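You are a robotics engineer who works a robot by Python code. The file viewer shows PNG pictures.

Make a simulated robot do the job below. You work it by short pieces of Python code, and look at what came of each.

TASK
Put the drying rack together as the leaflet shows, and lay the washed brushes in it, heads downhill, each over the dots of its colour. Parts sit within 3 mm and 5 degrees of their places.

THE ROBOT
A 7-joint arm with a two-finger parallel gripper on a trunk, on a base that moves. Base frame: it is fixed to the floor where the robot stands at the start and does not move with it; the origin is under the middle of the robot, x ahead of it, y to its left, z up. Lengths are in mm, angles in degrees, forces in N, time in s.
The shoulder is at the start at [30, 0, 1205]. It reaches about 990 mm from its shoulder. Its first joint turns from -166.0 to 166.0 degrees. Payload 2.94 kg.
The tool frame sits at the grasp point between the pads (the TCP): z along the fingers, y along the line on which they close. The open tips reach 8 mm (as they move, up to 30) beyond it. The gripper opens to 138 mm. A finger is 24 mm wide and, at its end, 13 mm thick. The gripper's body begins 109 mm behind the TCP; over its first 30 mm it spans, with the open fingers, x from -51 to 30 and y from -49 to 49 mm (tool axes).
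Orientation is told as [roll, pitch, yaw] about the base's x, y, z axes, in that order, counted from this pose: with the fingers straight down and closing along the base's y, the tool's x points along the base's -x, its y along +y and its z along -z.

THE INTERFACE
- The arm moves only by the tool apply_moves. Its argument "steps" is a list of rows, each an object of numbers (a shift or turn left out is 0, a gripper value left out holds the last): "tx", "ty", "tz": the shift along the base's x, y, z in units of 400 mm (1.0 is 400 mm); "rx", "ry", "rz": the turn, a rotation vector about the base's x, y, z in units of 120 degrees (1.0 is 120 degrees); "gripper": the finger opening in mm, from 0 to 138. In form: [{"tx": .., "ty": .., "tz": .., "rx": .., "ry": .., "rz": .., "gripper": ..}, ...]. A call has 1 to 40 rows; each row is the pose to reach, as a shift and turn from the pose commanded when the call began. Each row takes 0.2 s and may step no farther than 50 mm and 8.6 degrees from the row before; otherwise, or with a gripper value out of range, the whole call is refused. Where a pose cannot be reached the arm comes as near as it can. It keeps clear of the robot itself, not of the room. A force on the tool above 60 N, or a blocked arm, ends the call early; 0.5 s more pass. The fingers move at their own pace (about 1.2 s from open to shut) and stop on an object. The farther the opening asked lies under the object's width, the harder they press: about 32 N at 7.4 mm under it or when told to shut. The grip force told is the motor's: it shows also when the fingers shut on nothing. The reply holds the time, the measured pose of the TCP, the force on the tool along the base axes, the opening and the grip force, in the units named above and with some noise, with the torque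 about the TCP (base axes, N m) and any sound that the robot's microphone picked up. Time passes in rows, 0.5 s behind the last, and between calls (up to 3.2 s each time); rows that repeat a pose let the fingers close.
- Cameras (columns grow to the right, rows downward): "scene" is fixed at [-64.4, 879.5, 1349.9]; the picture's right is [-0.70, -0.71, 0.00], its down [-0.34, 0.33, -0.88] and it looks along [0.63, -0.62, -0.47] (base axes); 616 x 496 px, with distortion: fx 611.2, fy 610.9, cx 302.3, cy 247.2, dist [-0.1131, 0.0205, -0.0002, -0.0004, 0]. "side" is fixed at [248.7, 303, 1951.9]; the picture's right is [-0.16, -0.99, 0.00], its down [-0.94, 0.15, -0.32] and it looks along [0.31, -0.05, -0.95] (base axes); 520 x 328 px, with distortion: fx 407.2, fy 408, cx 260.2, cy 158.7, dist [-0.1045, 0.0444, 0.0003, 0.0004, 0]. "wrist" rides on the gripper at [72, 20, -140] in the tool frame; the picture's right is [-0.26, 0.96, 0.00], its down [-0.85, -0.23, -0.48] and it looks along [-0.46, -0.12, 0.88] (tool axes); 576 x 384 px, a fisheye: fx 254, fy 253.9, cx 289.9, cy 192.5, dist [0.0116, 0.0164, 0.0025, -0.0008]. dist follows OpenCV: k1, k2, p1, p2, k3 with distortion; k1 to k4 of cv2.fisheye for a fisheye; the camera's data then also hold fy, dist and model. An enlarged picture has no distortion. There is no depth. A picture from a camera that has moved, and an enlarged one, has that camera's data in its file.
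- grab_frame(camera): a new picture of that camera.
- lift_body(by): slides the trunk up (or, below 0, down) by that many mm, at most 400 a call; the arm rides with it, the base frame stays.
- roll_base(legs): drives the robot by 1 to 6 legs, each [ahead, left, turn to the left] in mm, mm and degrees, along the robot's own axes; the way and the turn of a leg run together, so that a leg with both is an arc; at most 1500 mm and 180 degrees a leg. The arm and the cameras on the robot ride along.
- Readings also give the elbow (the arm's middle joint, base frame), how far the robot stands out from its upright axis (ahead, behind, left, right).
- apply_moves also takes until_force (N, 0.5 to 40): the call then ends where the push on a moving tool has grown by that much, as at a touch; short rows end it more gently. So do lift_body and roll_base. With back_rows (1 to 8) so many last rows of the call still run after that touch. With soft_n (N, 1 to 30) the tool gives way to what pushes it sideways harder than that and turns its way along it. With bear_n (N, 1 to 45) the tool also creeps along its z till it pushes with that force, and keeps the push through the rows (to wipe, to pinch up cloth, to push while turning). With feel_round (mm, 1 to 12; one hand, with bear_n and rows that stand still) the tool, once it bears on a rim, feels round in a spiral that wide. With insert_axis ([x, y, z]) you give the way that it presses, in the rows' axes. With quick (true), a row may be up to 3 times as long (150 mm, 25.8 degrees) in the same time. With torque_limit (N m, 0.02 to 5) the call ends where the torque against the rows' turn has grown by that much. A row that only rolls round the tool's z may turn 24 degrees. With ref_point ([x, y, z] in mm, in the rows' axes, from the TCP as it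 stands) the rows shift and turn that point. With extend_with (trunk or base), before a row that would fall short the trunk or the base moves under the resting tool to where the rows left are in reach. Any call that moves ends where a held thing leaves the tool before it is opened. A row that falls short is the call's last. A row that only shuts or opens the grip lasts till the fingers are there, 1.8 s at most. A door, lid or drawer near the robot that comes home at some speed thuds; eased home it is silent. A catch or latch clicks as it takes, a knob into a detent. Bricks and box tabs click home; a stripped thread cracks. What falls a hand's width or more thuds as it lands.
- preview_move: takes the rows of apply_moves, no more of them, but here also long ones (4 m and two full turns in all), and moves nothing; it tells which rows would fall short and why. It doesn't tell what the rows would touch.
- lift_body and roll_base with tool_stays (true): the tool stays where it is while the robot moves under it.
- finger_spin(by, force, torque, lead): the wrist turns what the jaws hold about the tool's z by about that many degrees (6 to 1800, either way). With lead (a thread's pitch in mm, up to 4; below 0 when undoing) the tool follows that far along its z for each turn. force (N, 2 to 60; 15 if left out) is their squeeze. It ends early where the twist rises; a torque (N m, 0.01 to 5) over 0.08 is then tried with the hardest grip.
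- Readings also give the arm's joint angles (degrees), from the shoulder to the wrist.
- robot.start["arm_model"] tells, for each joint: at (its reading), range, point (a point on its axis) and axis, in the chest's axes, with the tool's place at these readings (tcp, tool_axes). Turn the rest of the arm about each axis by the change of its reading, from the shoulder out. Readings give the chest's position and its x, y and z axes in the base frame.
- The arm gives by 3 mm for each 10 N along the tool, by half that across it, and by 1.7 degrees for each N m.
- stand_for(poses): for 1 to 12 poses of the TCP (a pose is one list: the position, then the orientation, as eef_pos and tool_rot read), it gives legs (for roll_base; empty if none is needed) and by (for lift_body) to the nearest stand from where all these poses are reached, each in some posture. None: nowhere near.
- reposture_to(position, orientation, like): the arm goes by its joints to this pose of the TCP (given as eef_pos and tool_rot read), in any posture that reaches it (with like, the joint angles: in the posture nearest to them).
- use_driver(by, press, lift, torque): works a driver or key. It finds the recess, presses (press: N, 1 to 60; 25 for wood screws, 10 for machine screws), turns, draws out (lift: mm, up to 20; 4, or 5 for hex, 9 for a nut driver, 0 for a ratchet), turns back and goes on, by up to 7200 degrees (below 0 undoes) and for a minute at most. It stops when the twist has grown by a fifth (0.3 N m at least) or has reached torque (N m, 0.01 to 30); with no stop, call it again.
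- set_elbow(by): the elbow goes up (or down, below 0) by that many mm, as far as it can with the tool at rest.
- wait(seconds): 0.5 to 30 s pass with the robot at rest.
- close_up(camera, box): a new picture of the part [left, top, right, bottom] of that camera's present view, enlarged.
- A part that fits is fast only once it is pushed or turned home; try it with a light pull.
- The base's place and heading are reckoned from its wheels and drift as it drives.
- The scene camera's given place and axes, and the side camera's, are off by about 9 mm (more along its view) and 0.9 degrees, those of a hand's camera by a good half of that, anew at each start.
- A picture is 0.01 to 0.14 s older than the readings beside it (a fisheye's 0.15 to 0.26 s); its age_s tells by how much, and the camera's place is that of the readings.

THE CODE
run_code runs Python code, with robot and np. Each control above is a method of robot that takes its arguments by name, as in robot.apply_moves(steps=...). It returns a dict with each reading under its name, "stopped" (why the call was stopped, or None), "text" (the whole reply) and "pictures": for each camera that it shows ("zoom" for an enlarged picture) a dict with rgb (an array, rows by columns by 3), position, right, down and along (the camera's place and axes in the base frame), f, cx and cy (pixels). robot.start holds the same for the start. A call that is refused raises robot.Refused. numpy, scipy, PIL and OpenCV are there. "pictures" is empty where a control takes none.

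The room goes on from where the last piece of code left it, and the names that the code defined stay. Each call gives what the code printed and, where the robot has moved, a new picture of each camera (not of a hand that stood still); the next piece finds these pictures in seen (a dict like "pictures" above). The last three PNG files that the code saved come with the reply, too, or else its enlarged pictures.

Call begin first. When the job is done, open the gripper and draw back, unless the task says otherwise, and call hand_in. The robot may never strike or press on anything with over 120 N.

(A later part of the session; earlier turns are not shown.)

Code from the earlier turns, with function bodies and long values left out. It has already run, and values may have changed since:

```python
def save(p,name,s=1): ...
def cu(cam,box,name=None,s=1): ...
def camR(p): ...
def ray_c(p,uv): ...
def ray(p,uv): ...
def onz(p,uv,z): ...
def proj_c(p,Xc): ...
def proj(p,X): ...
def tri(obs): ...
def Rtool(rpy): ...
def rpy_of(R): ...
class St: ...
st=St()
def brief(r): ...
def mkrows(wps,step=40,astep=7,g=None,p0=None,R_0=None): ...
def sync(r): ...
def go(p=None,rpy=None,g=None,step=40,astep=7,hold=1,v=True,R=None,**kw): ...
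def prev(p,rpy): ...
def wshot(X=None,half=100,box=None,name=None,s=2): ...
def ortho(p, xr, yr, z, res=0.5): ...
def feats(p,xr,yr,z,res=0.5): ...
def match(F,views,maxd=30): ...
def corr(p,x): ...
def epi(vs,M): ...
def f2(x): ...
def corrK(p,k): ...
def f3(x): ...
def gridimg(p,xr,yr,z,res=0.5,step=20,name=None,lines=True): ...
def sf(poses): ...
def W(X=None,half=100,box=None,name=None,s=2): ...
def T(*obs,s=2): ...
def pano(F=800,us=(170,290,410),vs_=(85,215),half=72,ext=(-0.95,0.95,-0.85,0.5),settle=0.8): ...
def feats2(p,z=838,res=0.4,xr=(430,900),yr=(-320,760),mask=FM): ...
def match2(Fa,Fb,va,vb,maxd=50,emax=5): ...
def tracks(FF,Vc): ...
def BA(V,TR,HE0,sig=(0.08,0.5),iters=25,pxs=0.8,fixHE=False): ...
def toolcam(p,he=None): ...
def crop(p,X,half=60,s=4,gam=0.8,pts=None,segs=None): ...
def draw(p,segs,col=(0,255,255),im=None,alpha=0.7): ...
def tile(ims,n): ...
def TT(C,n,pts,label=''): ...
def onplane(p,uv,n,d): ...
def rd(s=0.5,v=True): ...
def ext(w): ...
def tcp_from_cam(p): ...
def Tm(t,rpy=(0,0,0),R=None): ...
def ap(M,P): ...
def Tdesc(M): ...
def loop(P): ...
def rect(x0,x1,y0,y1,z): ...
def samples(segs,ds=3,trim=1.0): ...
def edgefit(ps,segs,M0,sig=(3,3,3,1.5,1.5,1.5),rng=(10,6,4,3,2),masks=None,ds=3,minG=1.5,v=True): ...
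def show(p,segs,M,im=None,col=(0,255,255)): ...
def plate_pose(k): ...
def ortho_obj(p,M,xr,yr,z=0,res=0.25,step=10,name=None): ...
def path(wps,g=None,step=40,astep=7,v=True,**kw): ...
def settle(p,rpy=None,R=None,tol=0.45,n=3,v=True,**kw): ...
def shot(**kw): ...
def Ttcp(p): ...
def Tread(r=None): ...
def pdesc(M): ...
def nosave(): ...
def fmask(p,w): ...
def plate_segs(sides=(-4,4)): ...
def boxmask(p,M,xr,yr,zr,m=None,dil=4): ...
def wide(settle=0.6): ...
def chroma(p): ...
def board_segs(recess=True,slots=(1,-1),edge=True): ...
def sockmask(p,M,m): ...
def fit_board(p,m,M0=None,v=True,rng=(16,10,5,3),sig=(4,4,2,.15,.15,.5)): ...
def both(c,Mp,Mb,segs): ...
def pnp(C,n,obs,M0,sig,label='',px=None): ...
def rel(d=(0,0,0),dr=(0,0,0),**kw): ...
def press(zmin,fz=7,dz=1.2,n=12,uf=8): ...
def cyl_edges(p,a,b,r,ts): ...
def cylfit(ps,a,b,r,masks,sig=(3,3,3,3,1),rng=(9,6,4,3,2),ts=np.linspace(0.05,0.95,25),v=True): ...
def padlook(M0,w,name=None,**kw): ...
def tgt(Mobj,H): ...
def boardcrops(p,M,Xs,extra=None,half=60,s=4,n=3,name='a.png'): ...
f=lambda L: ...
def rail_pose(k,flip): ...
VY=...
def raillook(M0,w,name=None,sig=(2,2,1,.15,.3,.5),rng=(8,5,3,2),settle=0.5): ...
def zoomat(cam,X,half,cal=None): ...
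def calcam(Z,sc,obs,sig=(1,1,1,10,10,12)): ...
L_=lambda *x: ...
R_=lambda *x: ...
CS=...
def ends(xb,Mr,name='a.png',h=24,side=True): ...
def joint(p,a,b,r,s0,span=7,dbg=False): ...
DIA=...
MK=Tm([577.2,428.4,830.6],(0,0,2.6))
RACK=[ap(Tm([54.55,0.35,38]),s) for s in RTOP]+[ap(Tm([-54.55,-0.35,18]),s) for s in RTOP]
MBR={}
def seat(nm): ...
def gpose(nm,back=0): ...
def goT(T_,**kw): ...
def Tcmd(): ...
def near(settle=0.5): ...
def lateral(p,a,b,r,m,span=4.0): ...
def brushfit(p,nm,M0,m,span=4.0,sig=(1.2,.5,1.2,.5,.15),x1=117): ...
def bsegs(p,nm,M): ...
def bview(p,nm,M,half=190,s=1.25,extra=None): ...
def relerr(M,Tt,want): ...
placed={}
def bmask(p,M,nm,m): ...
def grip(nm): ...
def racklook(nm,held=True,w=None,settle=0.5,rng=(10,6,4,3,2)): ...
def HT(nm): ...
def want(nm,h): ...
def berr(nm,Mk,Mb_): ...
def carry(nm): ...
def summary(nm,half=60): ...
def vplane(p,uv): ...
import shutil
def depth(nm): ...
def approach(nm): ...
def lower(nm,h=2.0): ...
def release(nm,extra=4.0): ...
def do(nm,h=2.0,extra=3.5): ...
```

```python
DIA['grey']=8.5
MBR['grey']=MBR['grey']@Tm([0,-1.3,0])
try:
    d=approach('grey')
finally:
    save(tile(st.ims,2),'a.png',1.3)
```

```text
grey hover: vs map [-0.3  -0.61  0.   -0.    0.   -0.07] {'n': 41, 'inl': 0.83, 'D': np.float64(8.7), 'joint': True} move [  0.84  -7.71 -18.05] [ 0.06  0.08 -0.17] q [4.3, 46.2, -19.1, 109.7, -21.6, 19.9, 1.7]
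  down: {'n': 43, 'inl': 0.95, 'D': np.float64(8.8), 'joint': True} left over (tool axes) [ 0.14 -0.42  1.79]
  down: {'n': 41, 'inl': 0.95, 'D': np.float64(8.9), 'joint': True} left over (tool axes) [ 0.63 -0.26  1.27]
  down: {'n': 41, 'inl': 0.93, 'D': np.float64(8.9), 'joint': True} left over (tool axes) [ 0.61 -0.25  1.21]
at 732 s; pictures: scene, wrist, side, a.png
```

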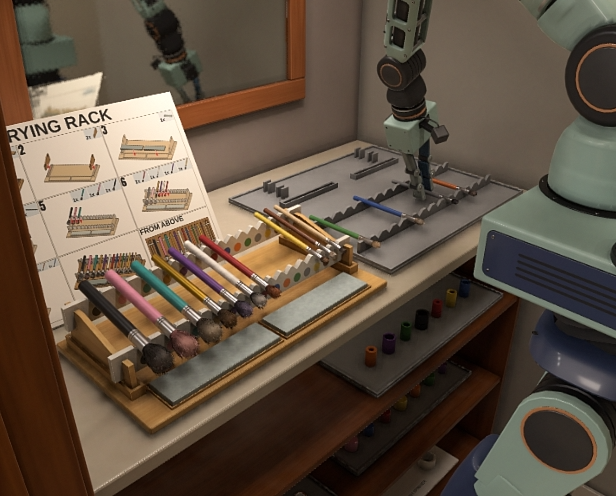

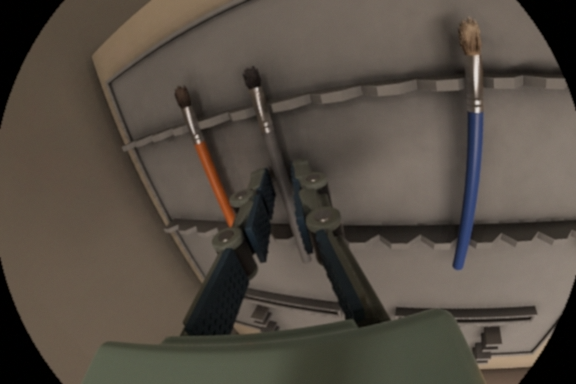

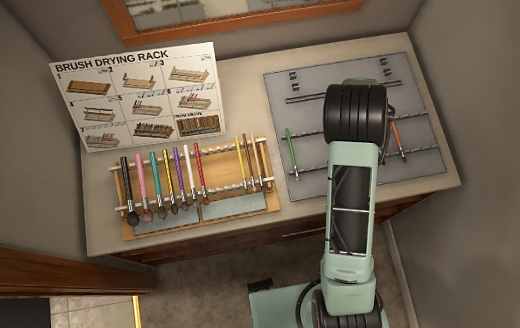

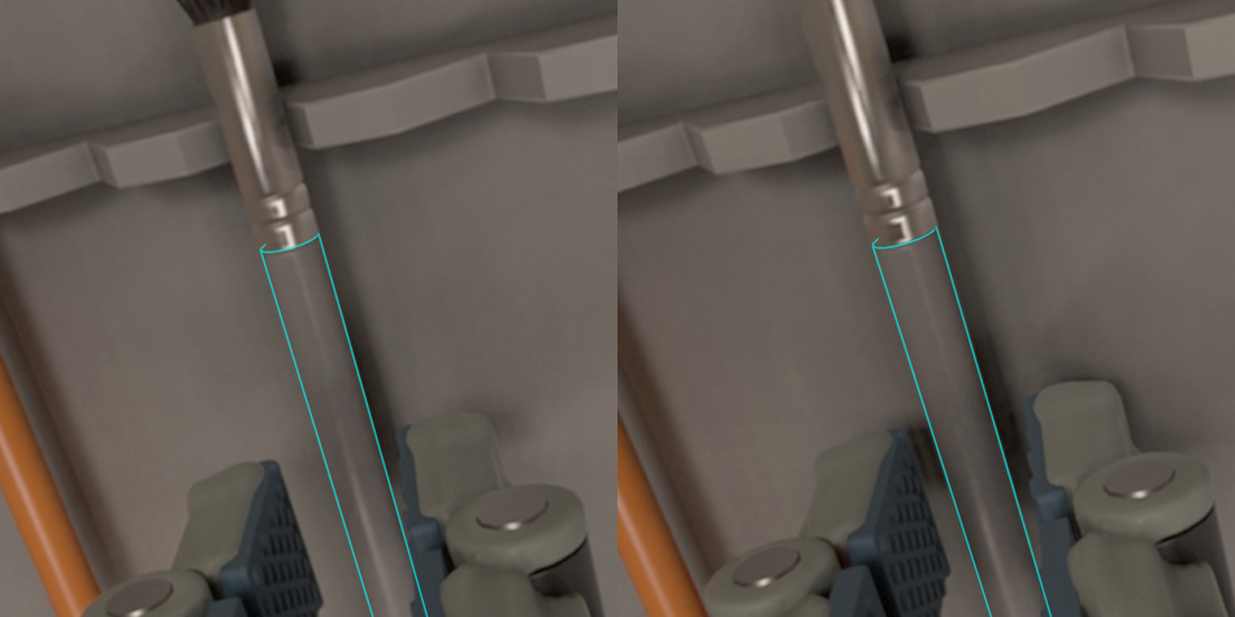

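```python
nm='grey'; rel(st.R[:,2]*1.2,v=False)
p=near(); M,inf=brushfit(p,nm,st.Mt,fmask(p,17.5),2.5); Tt=Ttcp(p); d,dr=relerr(M,Tt,gpose(nm)); dt=Tt[:3,:3].T@d; print(inf,dt); st.H=np.linalg.inv(Tt)@M
assert abs(dt[1])<1.6 and -2.2<dt[2]<1.3
grip(nm); carry(nm); lower(nm,2.3)
z=zoomat('scene',ap(MK@seat(nm),[30,0,5]),32,CS); save(z,'b.png')
release(nm,3.5); summary(nm,45)
```

```text
{'n': 40, 'inl': 0.97, 'D': np.float64(8.8), 'joint': True} [-0.1   0.25 -1.44]
grip 8.4 24.8
  in hand: change [ 0.1  -0.44  0.18  0.    0.04  0.1 ] {'n': 18, 'inl': 1.0, 'D': np.float64(8.6), 'joint': True} w 8.4
  over rack: map off [ 0.17 -1.52  1.28] err [-0.1   3.22 20.42] [ 0.11 -0.05]
  at 5.5 off [ 0.86 -0.71 -0.16] err [-1.8  -1.06  4.83] [-0.08 -0.03] F [0.08, -0.35, -0.46]
  at 2.3 off [ 0.15 -1.63 -0.05] err [1.2  0.25 1.89] [-0.09 -0.02] F [-0.08, -0.25, -0.13]
  at 2.3 off [-0.26 -1.03 -0.29] err [ 0.36 -0.54  2.98] [-0.11 -0.03] F [0.18, 0.55, 0.38]
grey PLACED err [-0.   -0.48  0.  ] [-0.01 -0.1 ] {'n': 61, 'inl': 1.0, 'D': np.float64(8.5), 'joint': True}
  neighbour yellow [ 0.   -0.46 -0.  ] was [ 0.   -0.46 -0.  ] {'n': 82, 'inl': 0.99, 'D': np.float64(8.1), 'joint': True}
at 753 s; pictures: scene, wrist, side, b.png, a.png
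```

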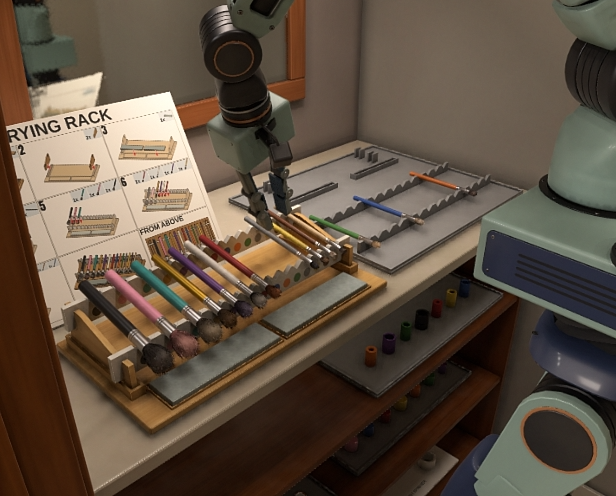

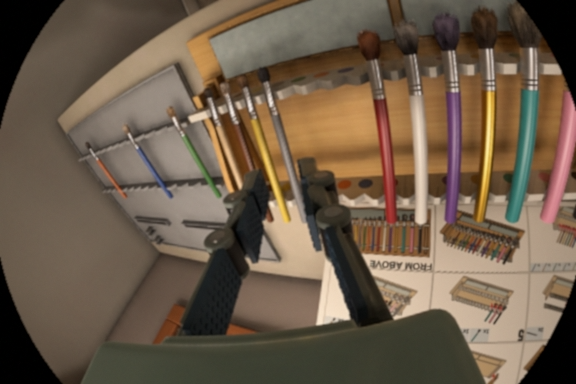

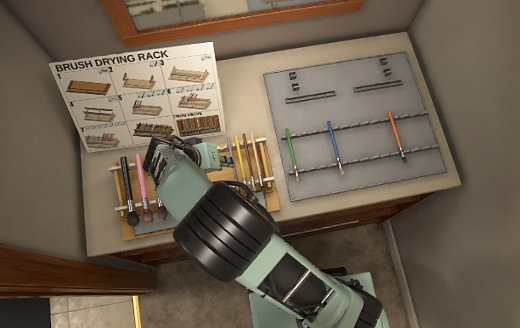

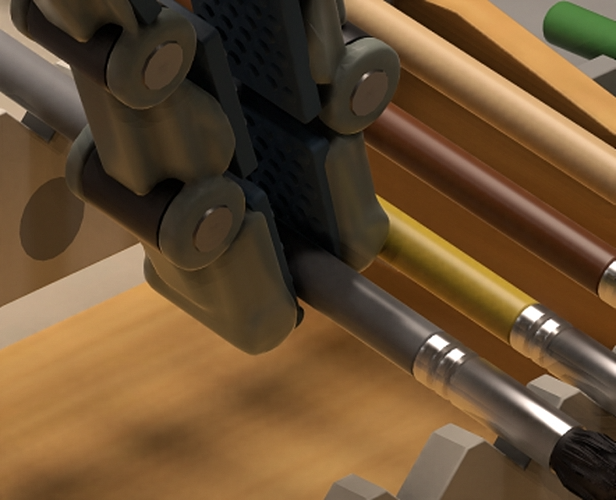

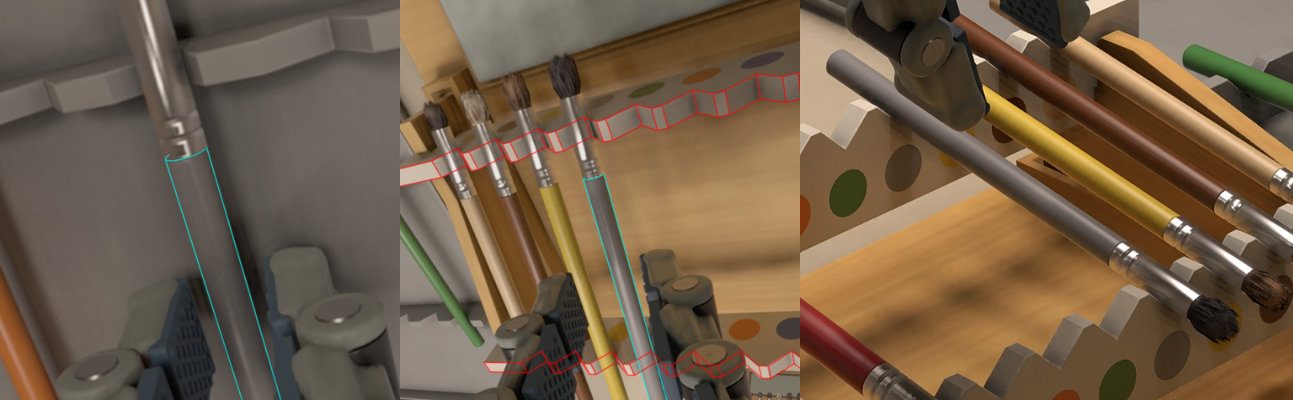

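```python
DIA['green']=8.7; DIA['orange']=8.9
do('green',2.5); shutil.copy('a.png','c.png')
do('orange',2.5)
```

```text
green hover: vs map [ 0.   -0.52 -0.03  0.   -0.02 -0.08] {'n': 46, 'inl': 1.0, 'D': np.float64(8.4), 'joint': True} move [  0.1   -9.25 -19.89] [ 0.07  0.2  -0.05] q [-27.0, 43.8, -16.4, 114.1, -20.8, 30.0, 31.9]
  down: {'n': 44, 'inl': 0.95, 'D': np.float64(8.8), 'joint': True} left over (tool axes) [-0.11 -0.22 -0.97]
grip 8.8 15.7
  in hand: change [ 0.1   0.12 -0.06 -0.    0.01  0.04] {'n': 18, 'inl': 1.0, 'D': np.float64(8.6), 'joint': True} w 8.8
  over rack: map off [ 0.52 -0.05  0.14] err [-0.51  1.91 18.02] [ 0.15 -0.29]
  at 5.5 off [ 0.37 -0.    0.19] err [ 0.83 -0.59  6.2 ] [ 0.1  -0.29] F [0.23, 0.1, -0.23]
  at 2.5 off [0.83 0.14 0.63] err [-0.07  0.12  2.44] [ 0.11 -0.29] F [-0.18, -0.3, -0.34]
green PLACED err [ 0.49 -0.47  0.09] [-0.   -0.05] {'n': 77, 'inl': 1.0, 'D': np.float64(8.6), 'joint': True}
  neighbour grey [-0.   -0.49  0.  ] was [-0.   -0.48  0.  ] {'n': 79, 'inl': 0.99, 'D': np.float64(8.5), 'joint': True}
orange hover: vs map [-1.3  -0.89 -0.    0.   -0.01 -0.09] {'n': 49, 'inl': 1.0, 'D': np.float64(9.0), 'joint': True} move [ -1.5   -9.71 -19.75] [-0.11  0.1  -0.09] q [13.7, 47.7, -16.5, 104.2, -21.5, 21.0, -5.8]
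  down: {'n': 46, 'inl': 1.0, 'D': np.float64(9.0), 'joint': True} left over (tool axes) [ 1.14 -0.66 -1.4 ]
grip 8.5 23.9
  in hand: change [ 0.    0.57 -0.24  0.    0.01  0.03] {'n': 18, 'inl': 1.0, 'D': np.float64(8.8), 'joint': True} w 8.5
  over rack: map off [ 0.26 -1.08  0.36] err [ 0.41  1.56 20.1 ] [ 0.01 -0.17]
  at 5.5 off [-0.48 -0.92 -0.07] err [-0.31 -0.02  6.1 ] [ 0.03 -0.16] F [0.36, -0.33, -0.12]
  at 2.5 off [ 0.92 -0.73 -0.54] err [ 0.02 -0.22  1.61] [-0.02 -0.16] F [-0.06, 0.38, 0.3]
orange PLACED err [ 0.49 -0.51  0.08] [-0.   -0.03] {'n': 78, 'inl': 1.0, 'D': np.float64(8.8), 'joint': True}
  neighbour green [ 0.39 -0.48  0.07] was [ 0.49 -0.47  0.09] {'n': 79, 'inl': 1.0, 'D': np.float64(8.6), 'joint': True}
at 806 s; pictures: scene, wrist, side, c.png, b.png, a.png
```

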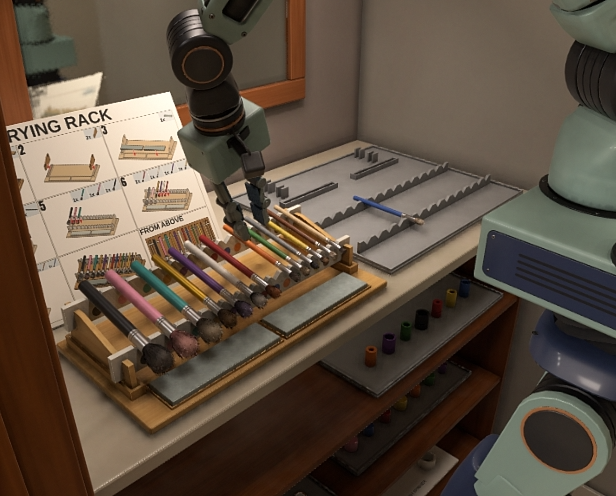

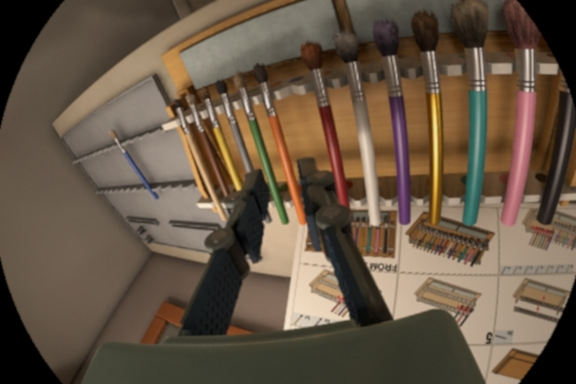

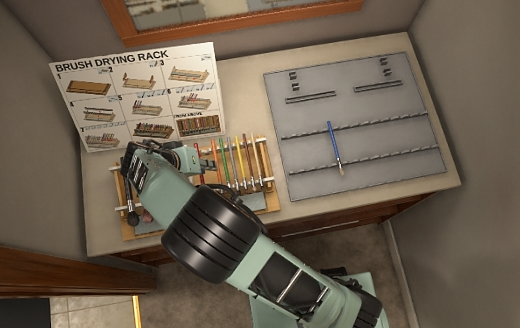

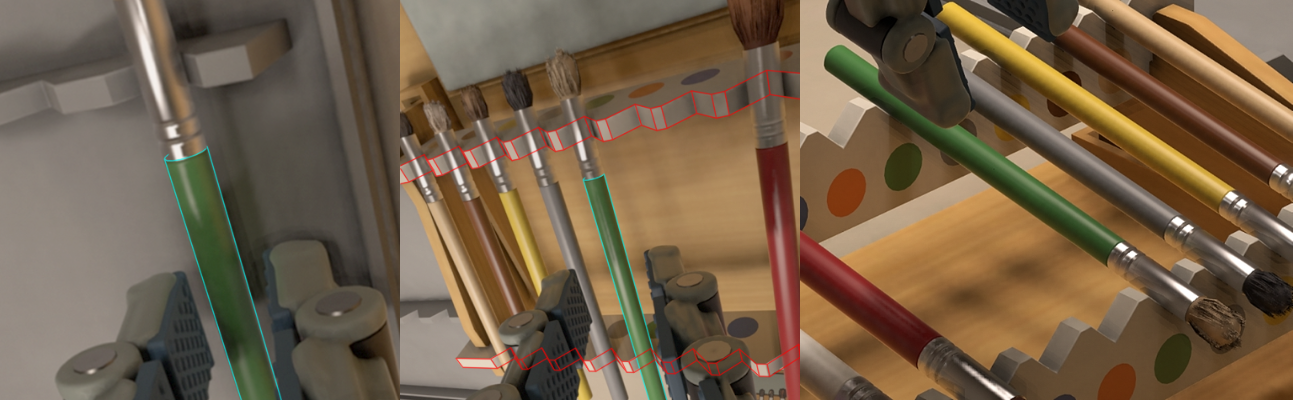

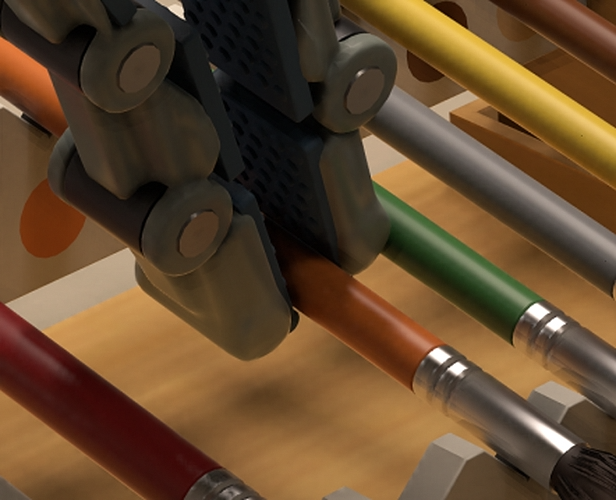

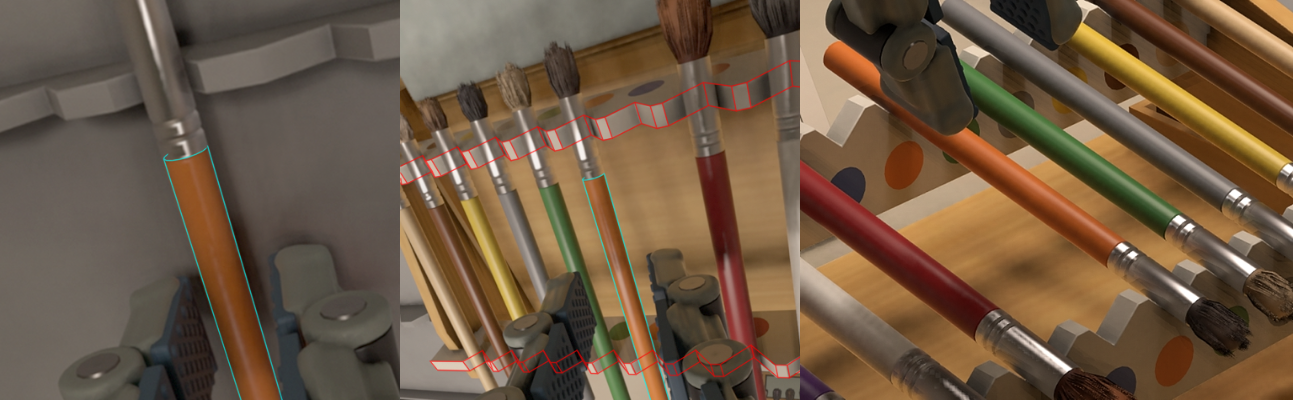

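```python
DIA['blue']=9.0; DIA['red']=10.6; DIA['white']=11.3
VY['blue']-=0.6
try: do('blue',3.0,3.1)
finally: VY['blue']+=0.6
```

```text
blue hover: vs map [-0.2   1.76  0.03  0.    0.01 -0.03] {'n': 47, 'inl': 1.0, 'D': np.float64(9.2), 'joint': True} move [  2.1   -8.41 -18.54] [-0.04  0.04  0.15] q [-10.0, 42.8, -17.7, 116.0, -21.3, 22.5, 15.6]
  down: {'n': 45, 'inl': 1.0, 'D': np.float64(9.3), 'joint': True} left over (tool axes) [ 0.66 -0.15  2.16]
  down: {'n': 44, 'inl': 1.0, 'D': np.float64(9.2), 'joint': True} left over (tool axes) [1.21 0.06 0.39]
grip 9.1 23.3
  in hand: change [ 0.1  -0.3   0.1   0.    0.04  0.11] {'n': 19, 'inl': 1.0, 'D': np.float64(9.0), 'joint': True} w 9.1
  over rack: map off [ 0.07 -0.89  0.39] err [ 0.95  1.18 19.69] [ 0.15 -0.31]
  at 5.5 off [ 1.33 -0.42 -0.13] err [-1.21  0.64  5.05] [ 0.12 -0.31] F [-0.28, -0.14, -0.09]
  at 3.0 off [-0.03 -1.11  1.03] err [-0.51 -0.11  4.05] [ 0.15 -0.31] F [-0.1, 0.29, -0.14]
  at 3.0 off [ 1.02  0.31 -0.12] err [0.24 0.53 3.  ] [ 0.17 -0.31] F [-0.11, 0.17, -0.08]
blue PLACED err [ 0.39 -3.74  0.11] [-0.01 -0.09] {'n': 70, 'inl': 1.0, 'D': np.float64(9.1), 'joint': True}
  neighbour red [ 0.29 -0.43  0.06] was [ 0.49 -0.37  0.09] {'n': 14, 'inl': 0.57, 'D': np.float64(10.6), 'joint': True}
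  neighbour orange [0.2  0.17 0.03] was [ 0.49 -0.51  0.08] {'n': 52, 'inl': 0.92, 'D': np.float64(9.1), 'joint': True}
at 835 s; pictures: scene, wrist, side, b.png, a.png
```

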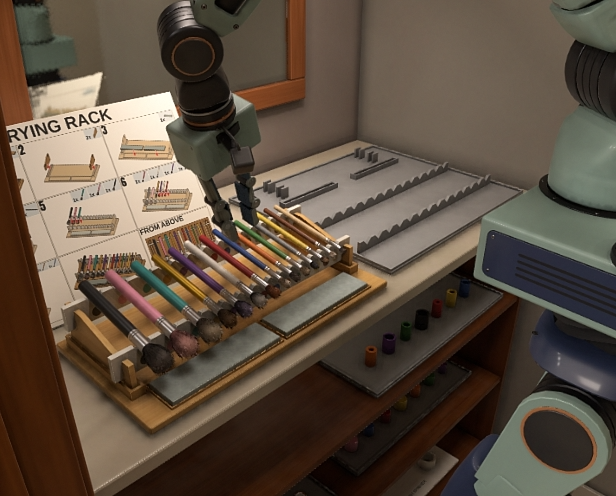

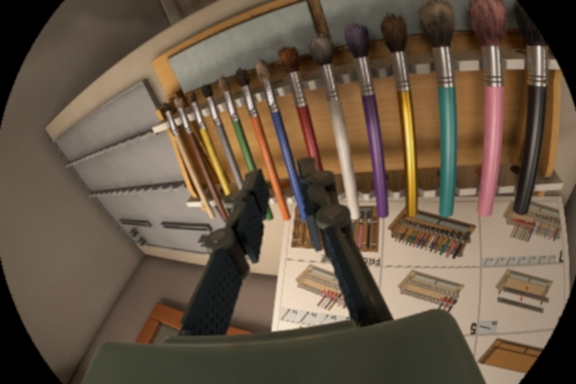

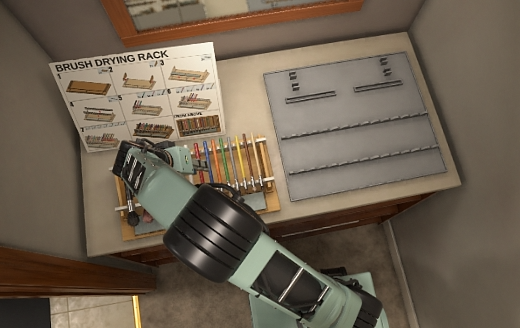

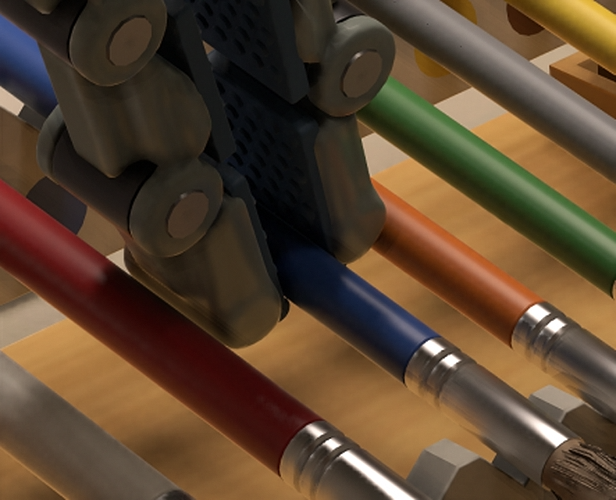

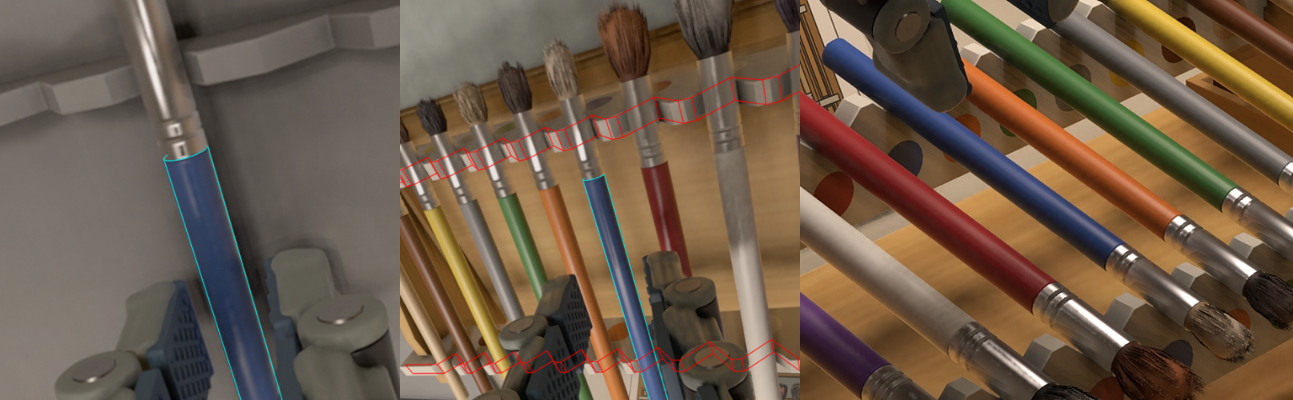

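```python
print(rd())
print(VY,DIA)
```

```text
835.1 [564.5, 404.5, 978.4] [-19.9, -10.3, 2.4] F [-0.1, -0.1, 0.05] T [0.0, -0.01, 0.01] chest [145.9, 151.9, 1203.8] w 26.0
{'stopped': None, 'text': 'time: 835.1\neef_pos: [564.5, 404.5, 978.4]\ntool_rot: [-19.9, -10.3, 2.4]\ncontact_force: [0.8, 0.0, 0.2]\nmean force: [-0.1, -0.1, 0.05]\nft_torque: [0.0, -0.01, 0.01]\ngrip_width: 26.0\ngripper_force: 0.0\njoint angles: [-53.7, 35.6, -11.4, 105.7, -20.3, 47.3, 58.8]\nelbow: [317.1, 342.4, 1478.9]\ntrunk travel left (down, up): [-424.0, 29.0]\nrobot x, y, heading: [143.5, 152.8, 0.5]\nstands out: [451.0, 283.0, 397.0, 283.0]\nchest position: [145.9, 151.9, 1203.8]\nchest axes: [[1.0, 0.0073, 0.0], [-0.0073, 1.0, 0.0], [0.0, 0.0, 1.0]]', 'time': 835.1, 'eef_pos': [564.5, 404.5, 978.4], 'tool_rot': [-19.9, -10.3, 2.4], 'contact_force': [0.8, 0.0, 0.2], 'mean force': [-0.1, -0.1, 0.05], 'ft_torque': [0.0, -0.01, 0.01], 'grip_width': 26.0, 'gripper_force': 0.0, 'joint angles': [-53.7, 35.6, -11.4, 105.7, -20.3, 47.3, 58.8], 'elbow': [317.1, 342.4, 1478.9], 'trunk travel left (down, up)': [-424.0, 29.0], 'robot x, y, heading': [143.5, 152.8, 0.5], 'stands out': [451.0, 283.0, 397.0, 283.0], 'chest position': [145.9, 151.9, 1203.8], 'chest axes': [[1.0, 0.0073, 0.0], [-0.0073, 1.0, 0.0], [0.0, 0.0, 1.0]], 'pictures': {}}
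{'black': 175.3, 'pink': 135.2, 'teal': 95.1, 'gold': 60.6, 'purple': 31.6, 'white': 2.6, 'red': -26.3, 'blue': -51.8, 'orange': -73.8, 'green': -95.8, 'grey': -117.8, 'yellow': -139.8, 'brown': -161.8, 'tan': -183.7} {'green': 8.7, 'pink': 15.9, 'brown': 7.9, 'white': 11.3, 'blue': 9.0, 'gold': 12.0, 'tan': 8.0, 'black': 16.3, 'grey': 8.5, 'red': 10.6, 'orange': 8.9, 'teal': 14.5, 'yellow': 8.3, 'purple': 11.7}
at 835 s; pictures: scene, wrist, side
```

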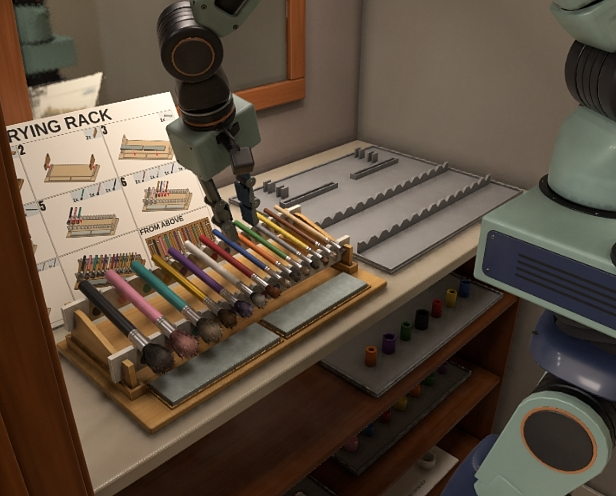

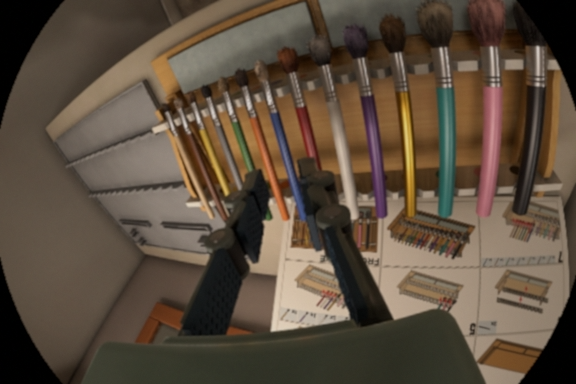

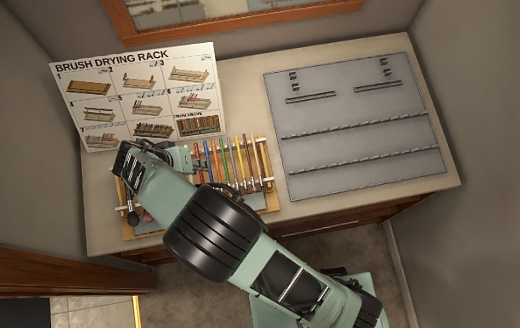

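```python
sync(st.last) if False else None
print(st.p, st.g)
go(st.p+np.array([-5,0,45]))
go([560,400,1030],[0,0,2.6],g=138,hold=2)
p=wide(); save(p['rgb'],'ov',1)
```

```text
[564.34 404.07 977.6 ] 26.2
t=836.1 pos=[561.7, 405.9, 1023.0] rot=[-19.8, -10.3, 2.4] F=[0.8, 0.1, -0.6] T=[0.0, 0.0, 0.01] w=26.0 gf=0.1 q=[-54.0, 30.3, -11.2, 105.3, -19.9, 52.8, 57.1] | joints allow a turn about the tool's z of: [180.0, -250.0]
t=837.4 pos=[561.2, 400.9, 1029.9] rot=[-0.1, 0.1, 2.3] F=[0.5, -0.7, 0.5] T=[-0.01, 0.01, -0.01] w=138.3 gf=0.0 q=[-33.5, 24.6, -1.5, 108.7, 0.8, 46.9, 29.6] | mean force: [-0.21, -0.25, 0.0] | joints allow a turn about the tool's z of: [190.0, -250.0]
Traceback (most recent call last):
  File "code100", line 5, in <module>
    p=wide(); save(p['rgb'],'ov',1)
              ~~~~^^^^^^^^^^^^^^^^^
  File "code1", line 8, in save
    im.save(name)
    ~~~~~~~^^^^^^
ValueError: unknown file extension:
at 838 s; pictures: scene, wrist, side, 1694_zoom.png, 1695_zoom.png, 1696_zoom.png
```

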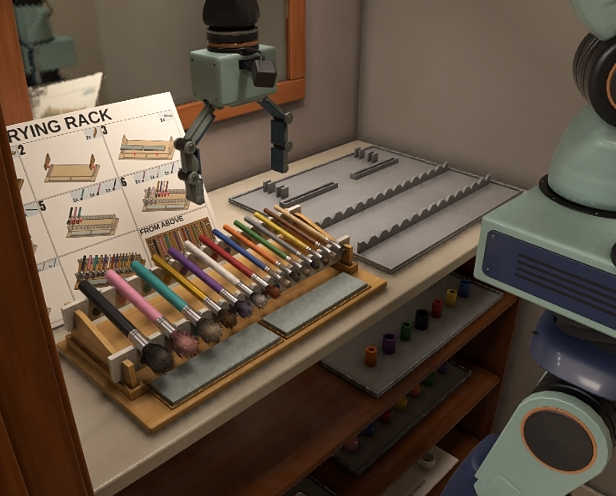

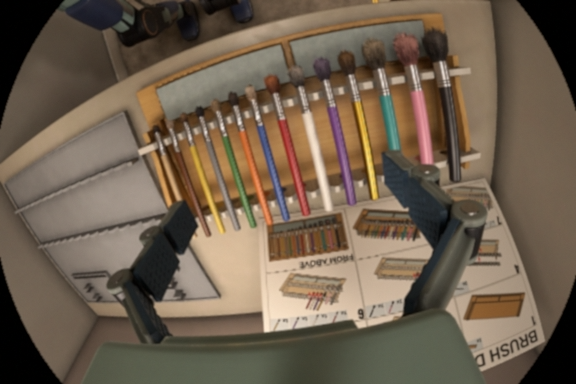

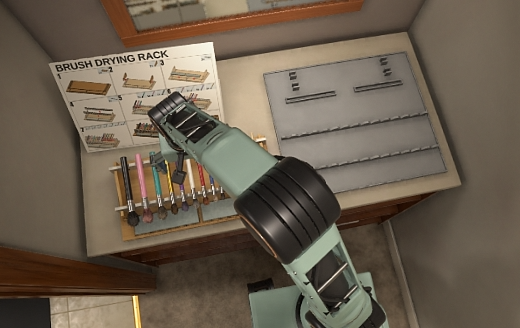

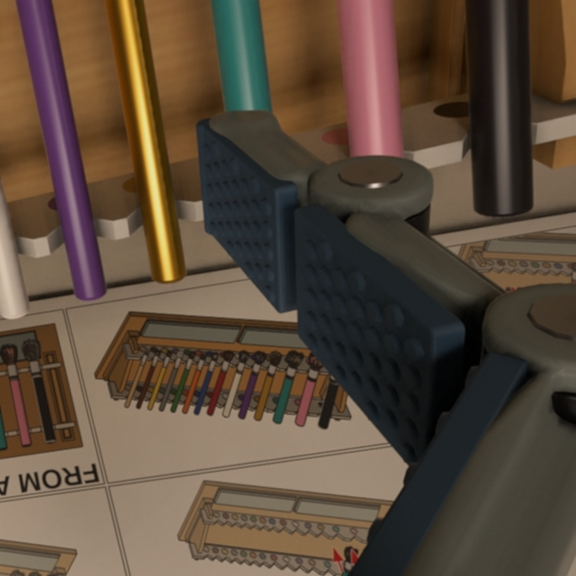

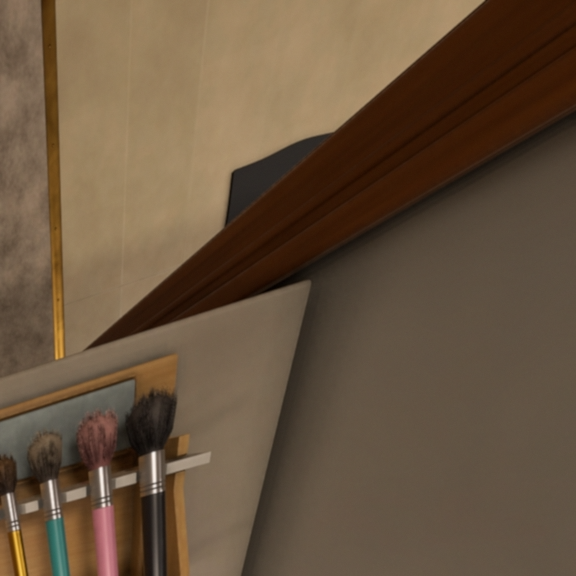

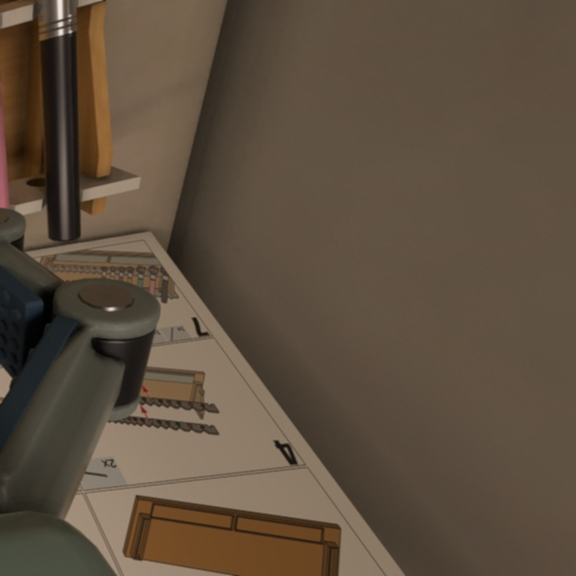

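```python
m=fmask(p,138)
mm=m.copy()
for k in placed: mm=bmask(p,MK@seat(k),k,mm)
print(placed)
M=edgefit(p,RACK,MK,sig=(2,2,1.5,.2,.2,.3),masks=[mm],rng=(6,4,3,2),ds=1.5)
print(Tdesc(M),Tdesc(MK))
for nm in VY:
    try:
        Mb_,info=brushfit(p,nm,M@seat(nm),m,span=3.0)
        e,a=berr(nm,M,Mb_); print(nm,np.round(e,2),np.round(a,2),info)
    except Exception as ex: print(nm,ex)
save(p['rgb'],'ov.png',1)
im=show(p,RACK,M); save(np.array(im) if not isinstance(im,np.ndarray) else im,'ov2.png',1)
```

```text
{'black': array([ 0.29, -0.08,  0.06]), 'pink': array([ 0.2 , -0.18,  0.02]), 'teal': array([-0.79, -0.13, -0.13]), 'gold': array([-0.  , -0.1 ,  0.02]), 'purple': array([-0.3 , -0.47, -0.04]), 'white': array([ 0.29, -0.39,  0.06]), 'red': array([ 0.49, -0.37,  0.09]), 'tan': array([-0.98, -0.22, -0.17]), 'brown': array([ 0.89, -0.48,  0.16]), 'yellow': array([ 0.  , -0.46, -0.  ]), 'grey': array([-0.  , -0.48,  0.  ]), 'green': array([ 0.49, -0.47,  0.09]), 'orange': array([ 0.49, -0.51,  0.08]), 'blue': array([ 0.39, -3.74,  0.11])}
fit d [-0.74 -0.01 -0.89 -0.05 -0.06 -0.01] n 619 med px 0.25 inl 0.89
[576.46 428.35 829.71  -0.05  -0.06   2.59] [577.2 428.4 830.6   0.    0.    2.6]
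black [-0.59  0.1  -0.13] [-0.   -0.02] {'n': 88, 'inl': 0.91, 'D': np.float64(16.2), 'joint': True}
pink [-0.59 -0.06 -0.12] [-0.   -0.01] {'n': 65, 'inl': 1.0, 'D': np.float64(15.8), 'joint': True}
teal [-1.47  0.01 -0.29] [-0.01 -0.08] {'n': 52, 'inl': 1.0, 'D': np.float64(14.3), 'joint': True}
gold [-0.69  0.04 -0.14] [ 0.01 -0.05] {'n': 100, 'inl': 0.99, 'D': np.float64(11.7), 'joint': True}
purple [-0.59 -0.1  -0.12] [-0.   -0.03] {'n': 100, 'inl': 1.0, 'D': np.float64(11.5), 'joint': True}
white [-0.1  -0.15 -0.01] [-0.    0.01] {'n': 100, 'inl': 0.97, 'D': np.float64(11.4), 'joint': True}
red [ 0.3  -0.23  0.05] [ 0.   -0.02] {'n': 100, 'inl': 1.0, 'D': np.float64(10.4), 'joint': True}
blue [ 0.2  -0.29  0.03] [-0.  0.] {'n': 100, 'inl': 1.0, 'D': np.float64(8.9), 'joint': True}
orange [ 0.49 -0.25  0.09] [ 0.   -0.04] {'n': 100, 'inl': 0.96, 'D': np.float64(8.8), 'joint': True}
green [ 0.39 -0.25  0.07] [-0.    0.02] {'n': 100, 'inl': 0.98, 'D': np.float64(8.6), 'joint': True}
grey [ 0.   -0.33 -0.01] [-0.    0.06] {'n': 100, 'inl': 0.96, 'D': np.float64(8.5), 'joint': True}
yellow [-0.1  -0.29 -0.02] [ 0.   -0.01] {'n': 100, 'inl': 0.96, 'D': np.float64(8.1), 'joint': True}
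brown [ 0.79 -0.49  0.14] [0.03 0.2 ] {'n': 100, 'inl': 0.86, 'D': np.float64(7.9), 'joint': True}
tan [-1.18 -0.11 -0.21] [0.01 0.06] {'n': 52, 'inl': 1.0, 'D': np.float64(8.3), 'joint': True}
at 838 s; pictures: none, as the robot has not moved
```

View /workdir/runs/start0/ov.png

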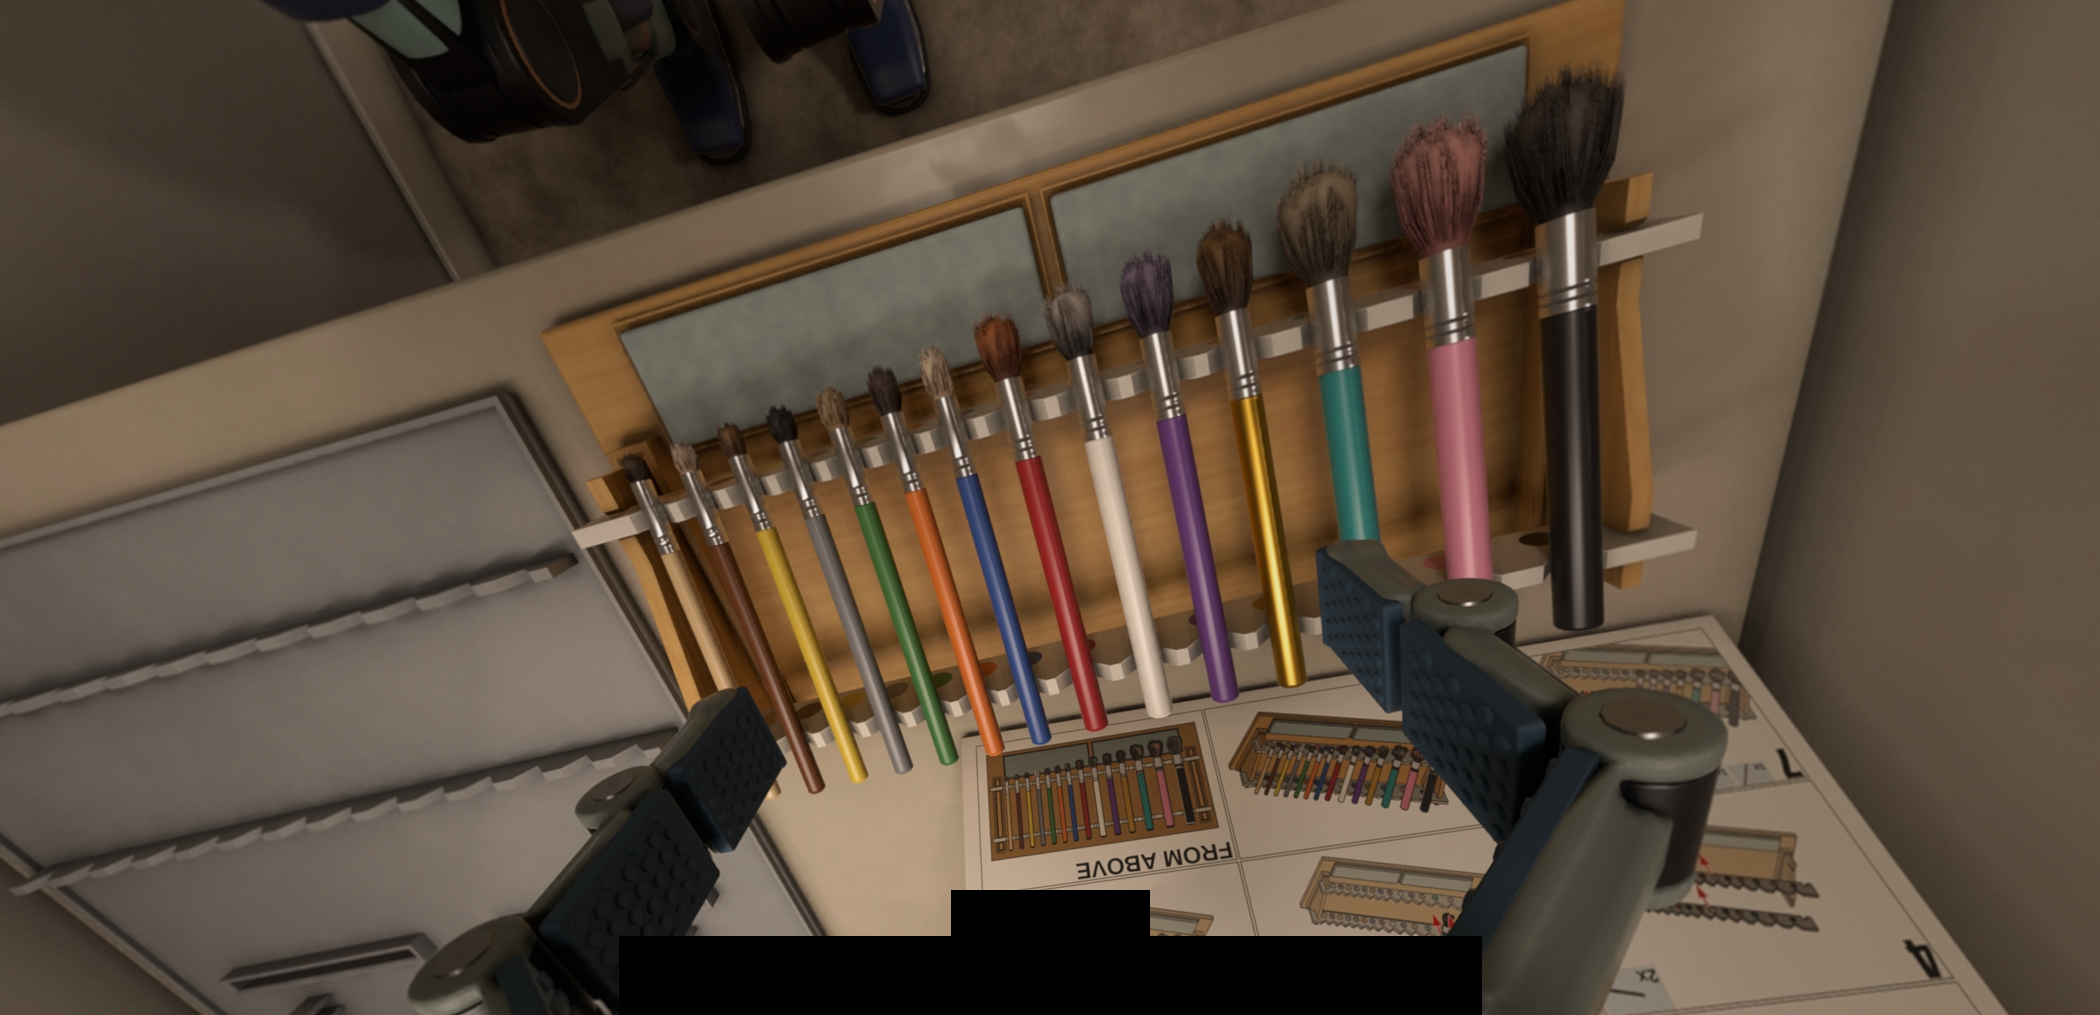

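```python
im=ortho_obj(p,M,(-130,130),(-240,240),z=65,res=0.35,step=20); save(im,'fin_top.png')
z=cu('wrist',(255,195,365,280),'fin_leaf.png',1.5)
z2=zoomat('scene',[577,428,880],170,CS); save(z2,'fin_scene.png',2)
```

```text
at 838 s; pictures: fin_top.png, fin_leaf.png, fin_scene.png
```

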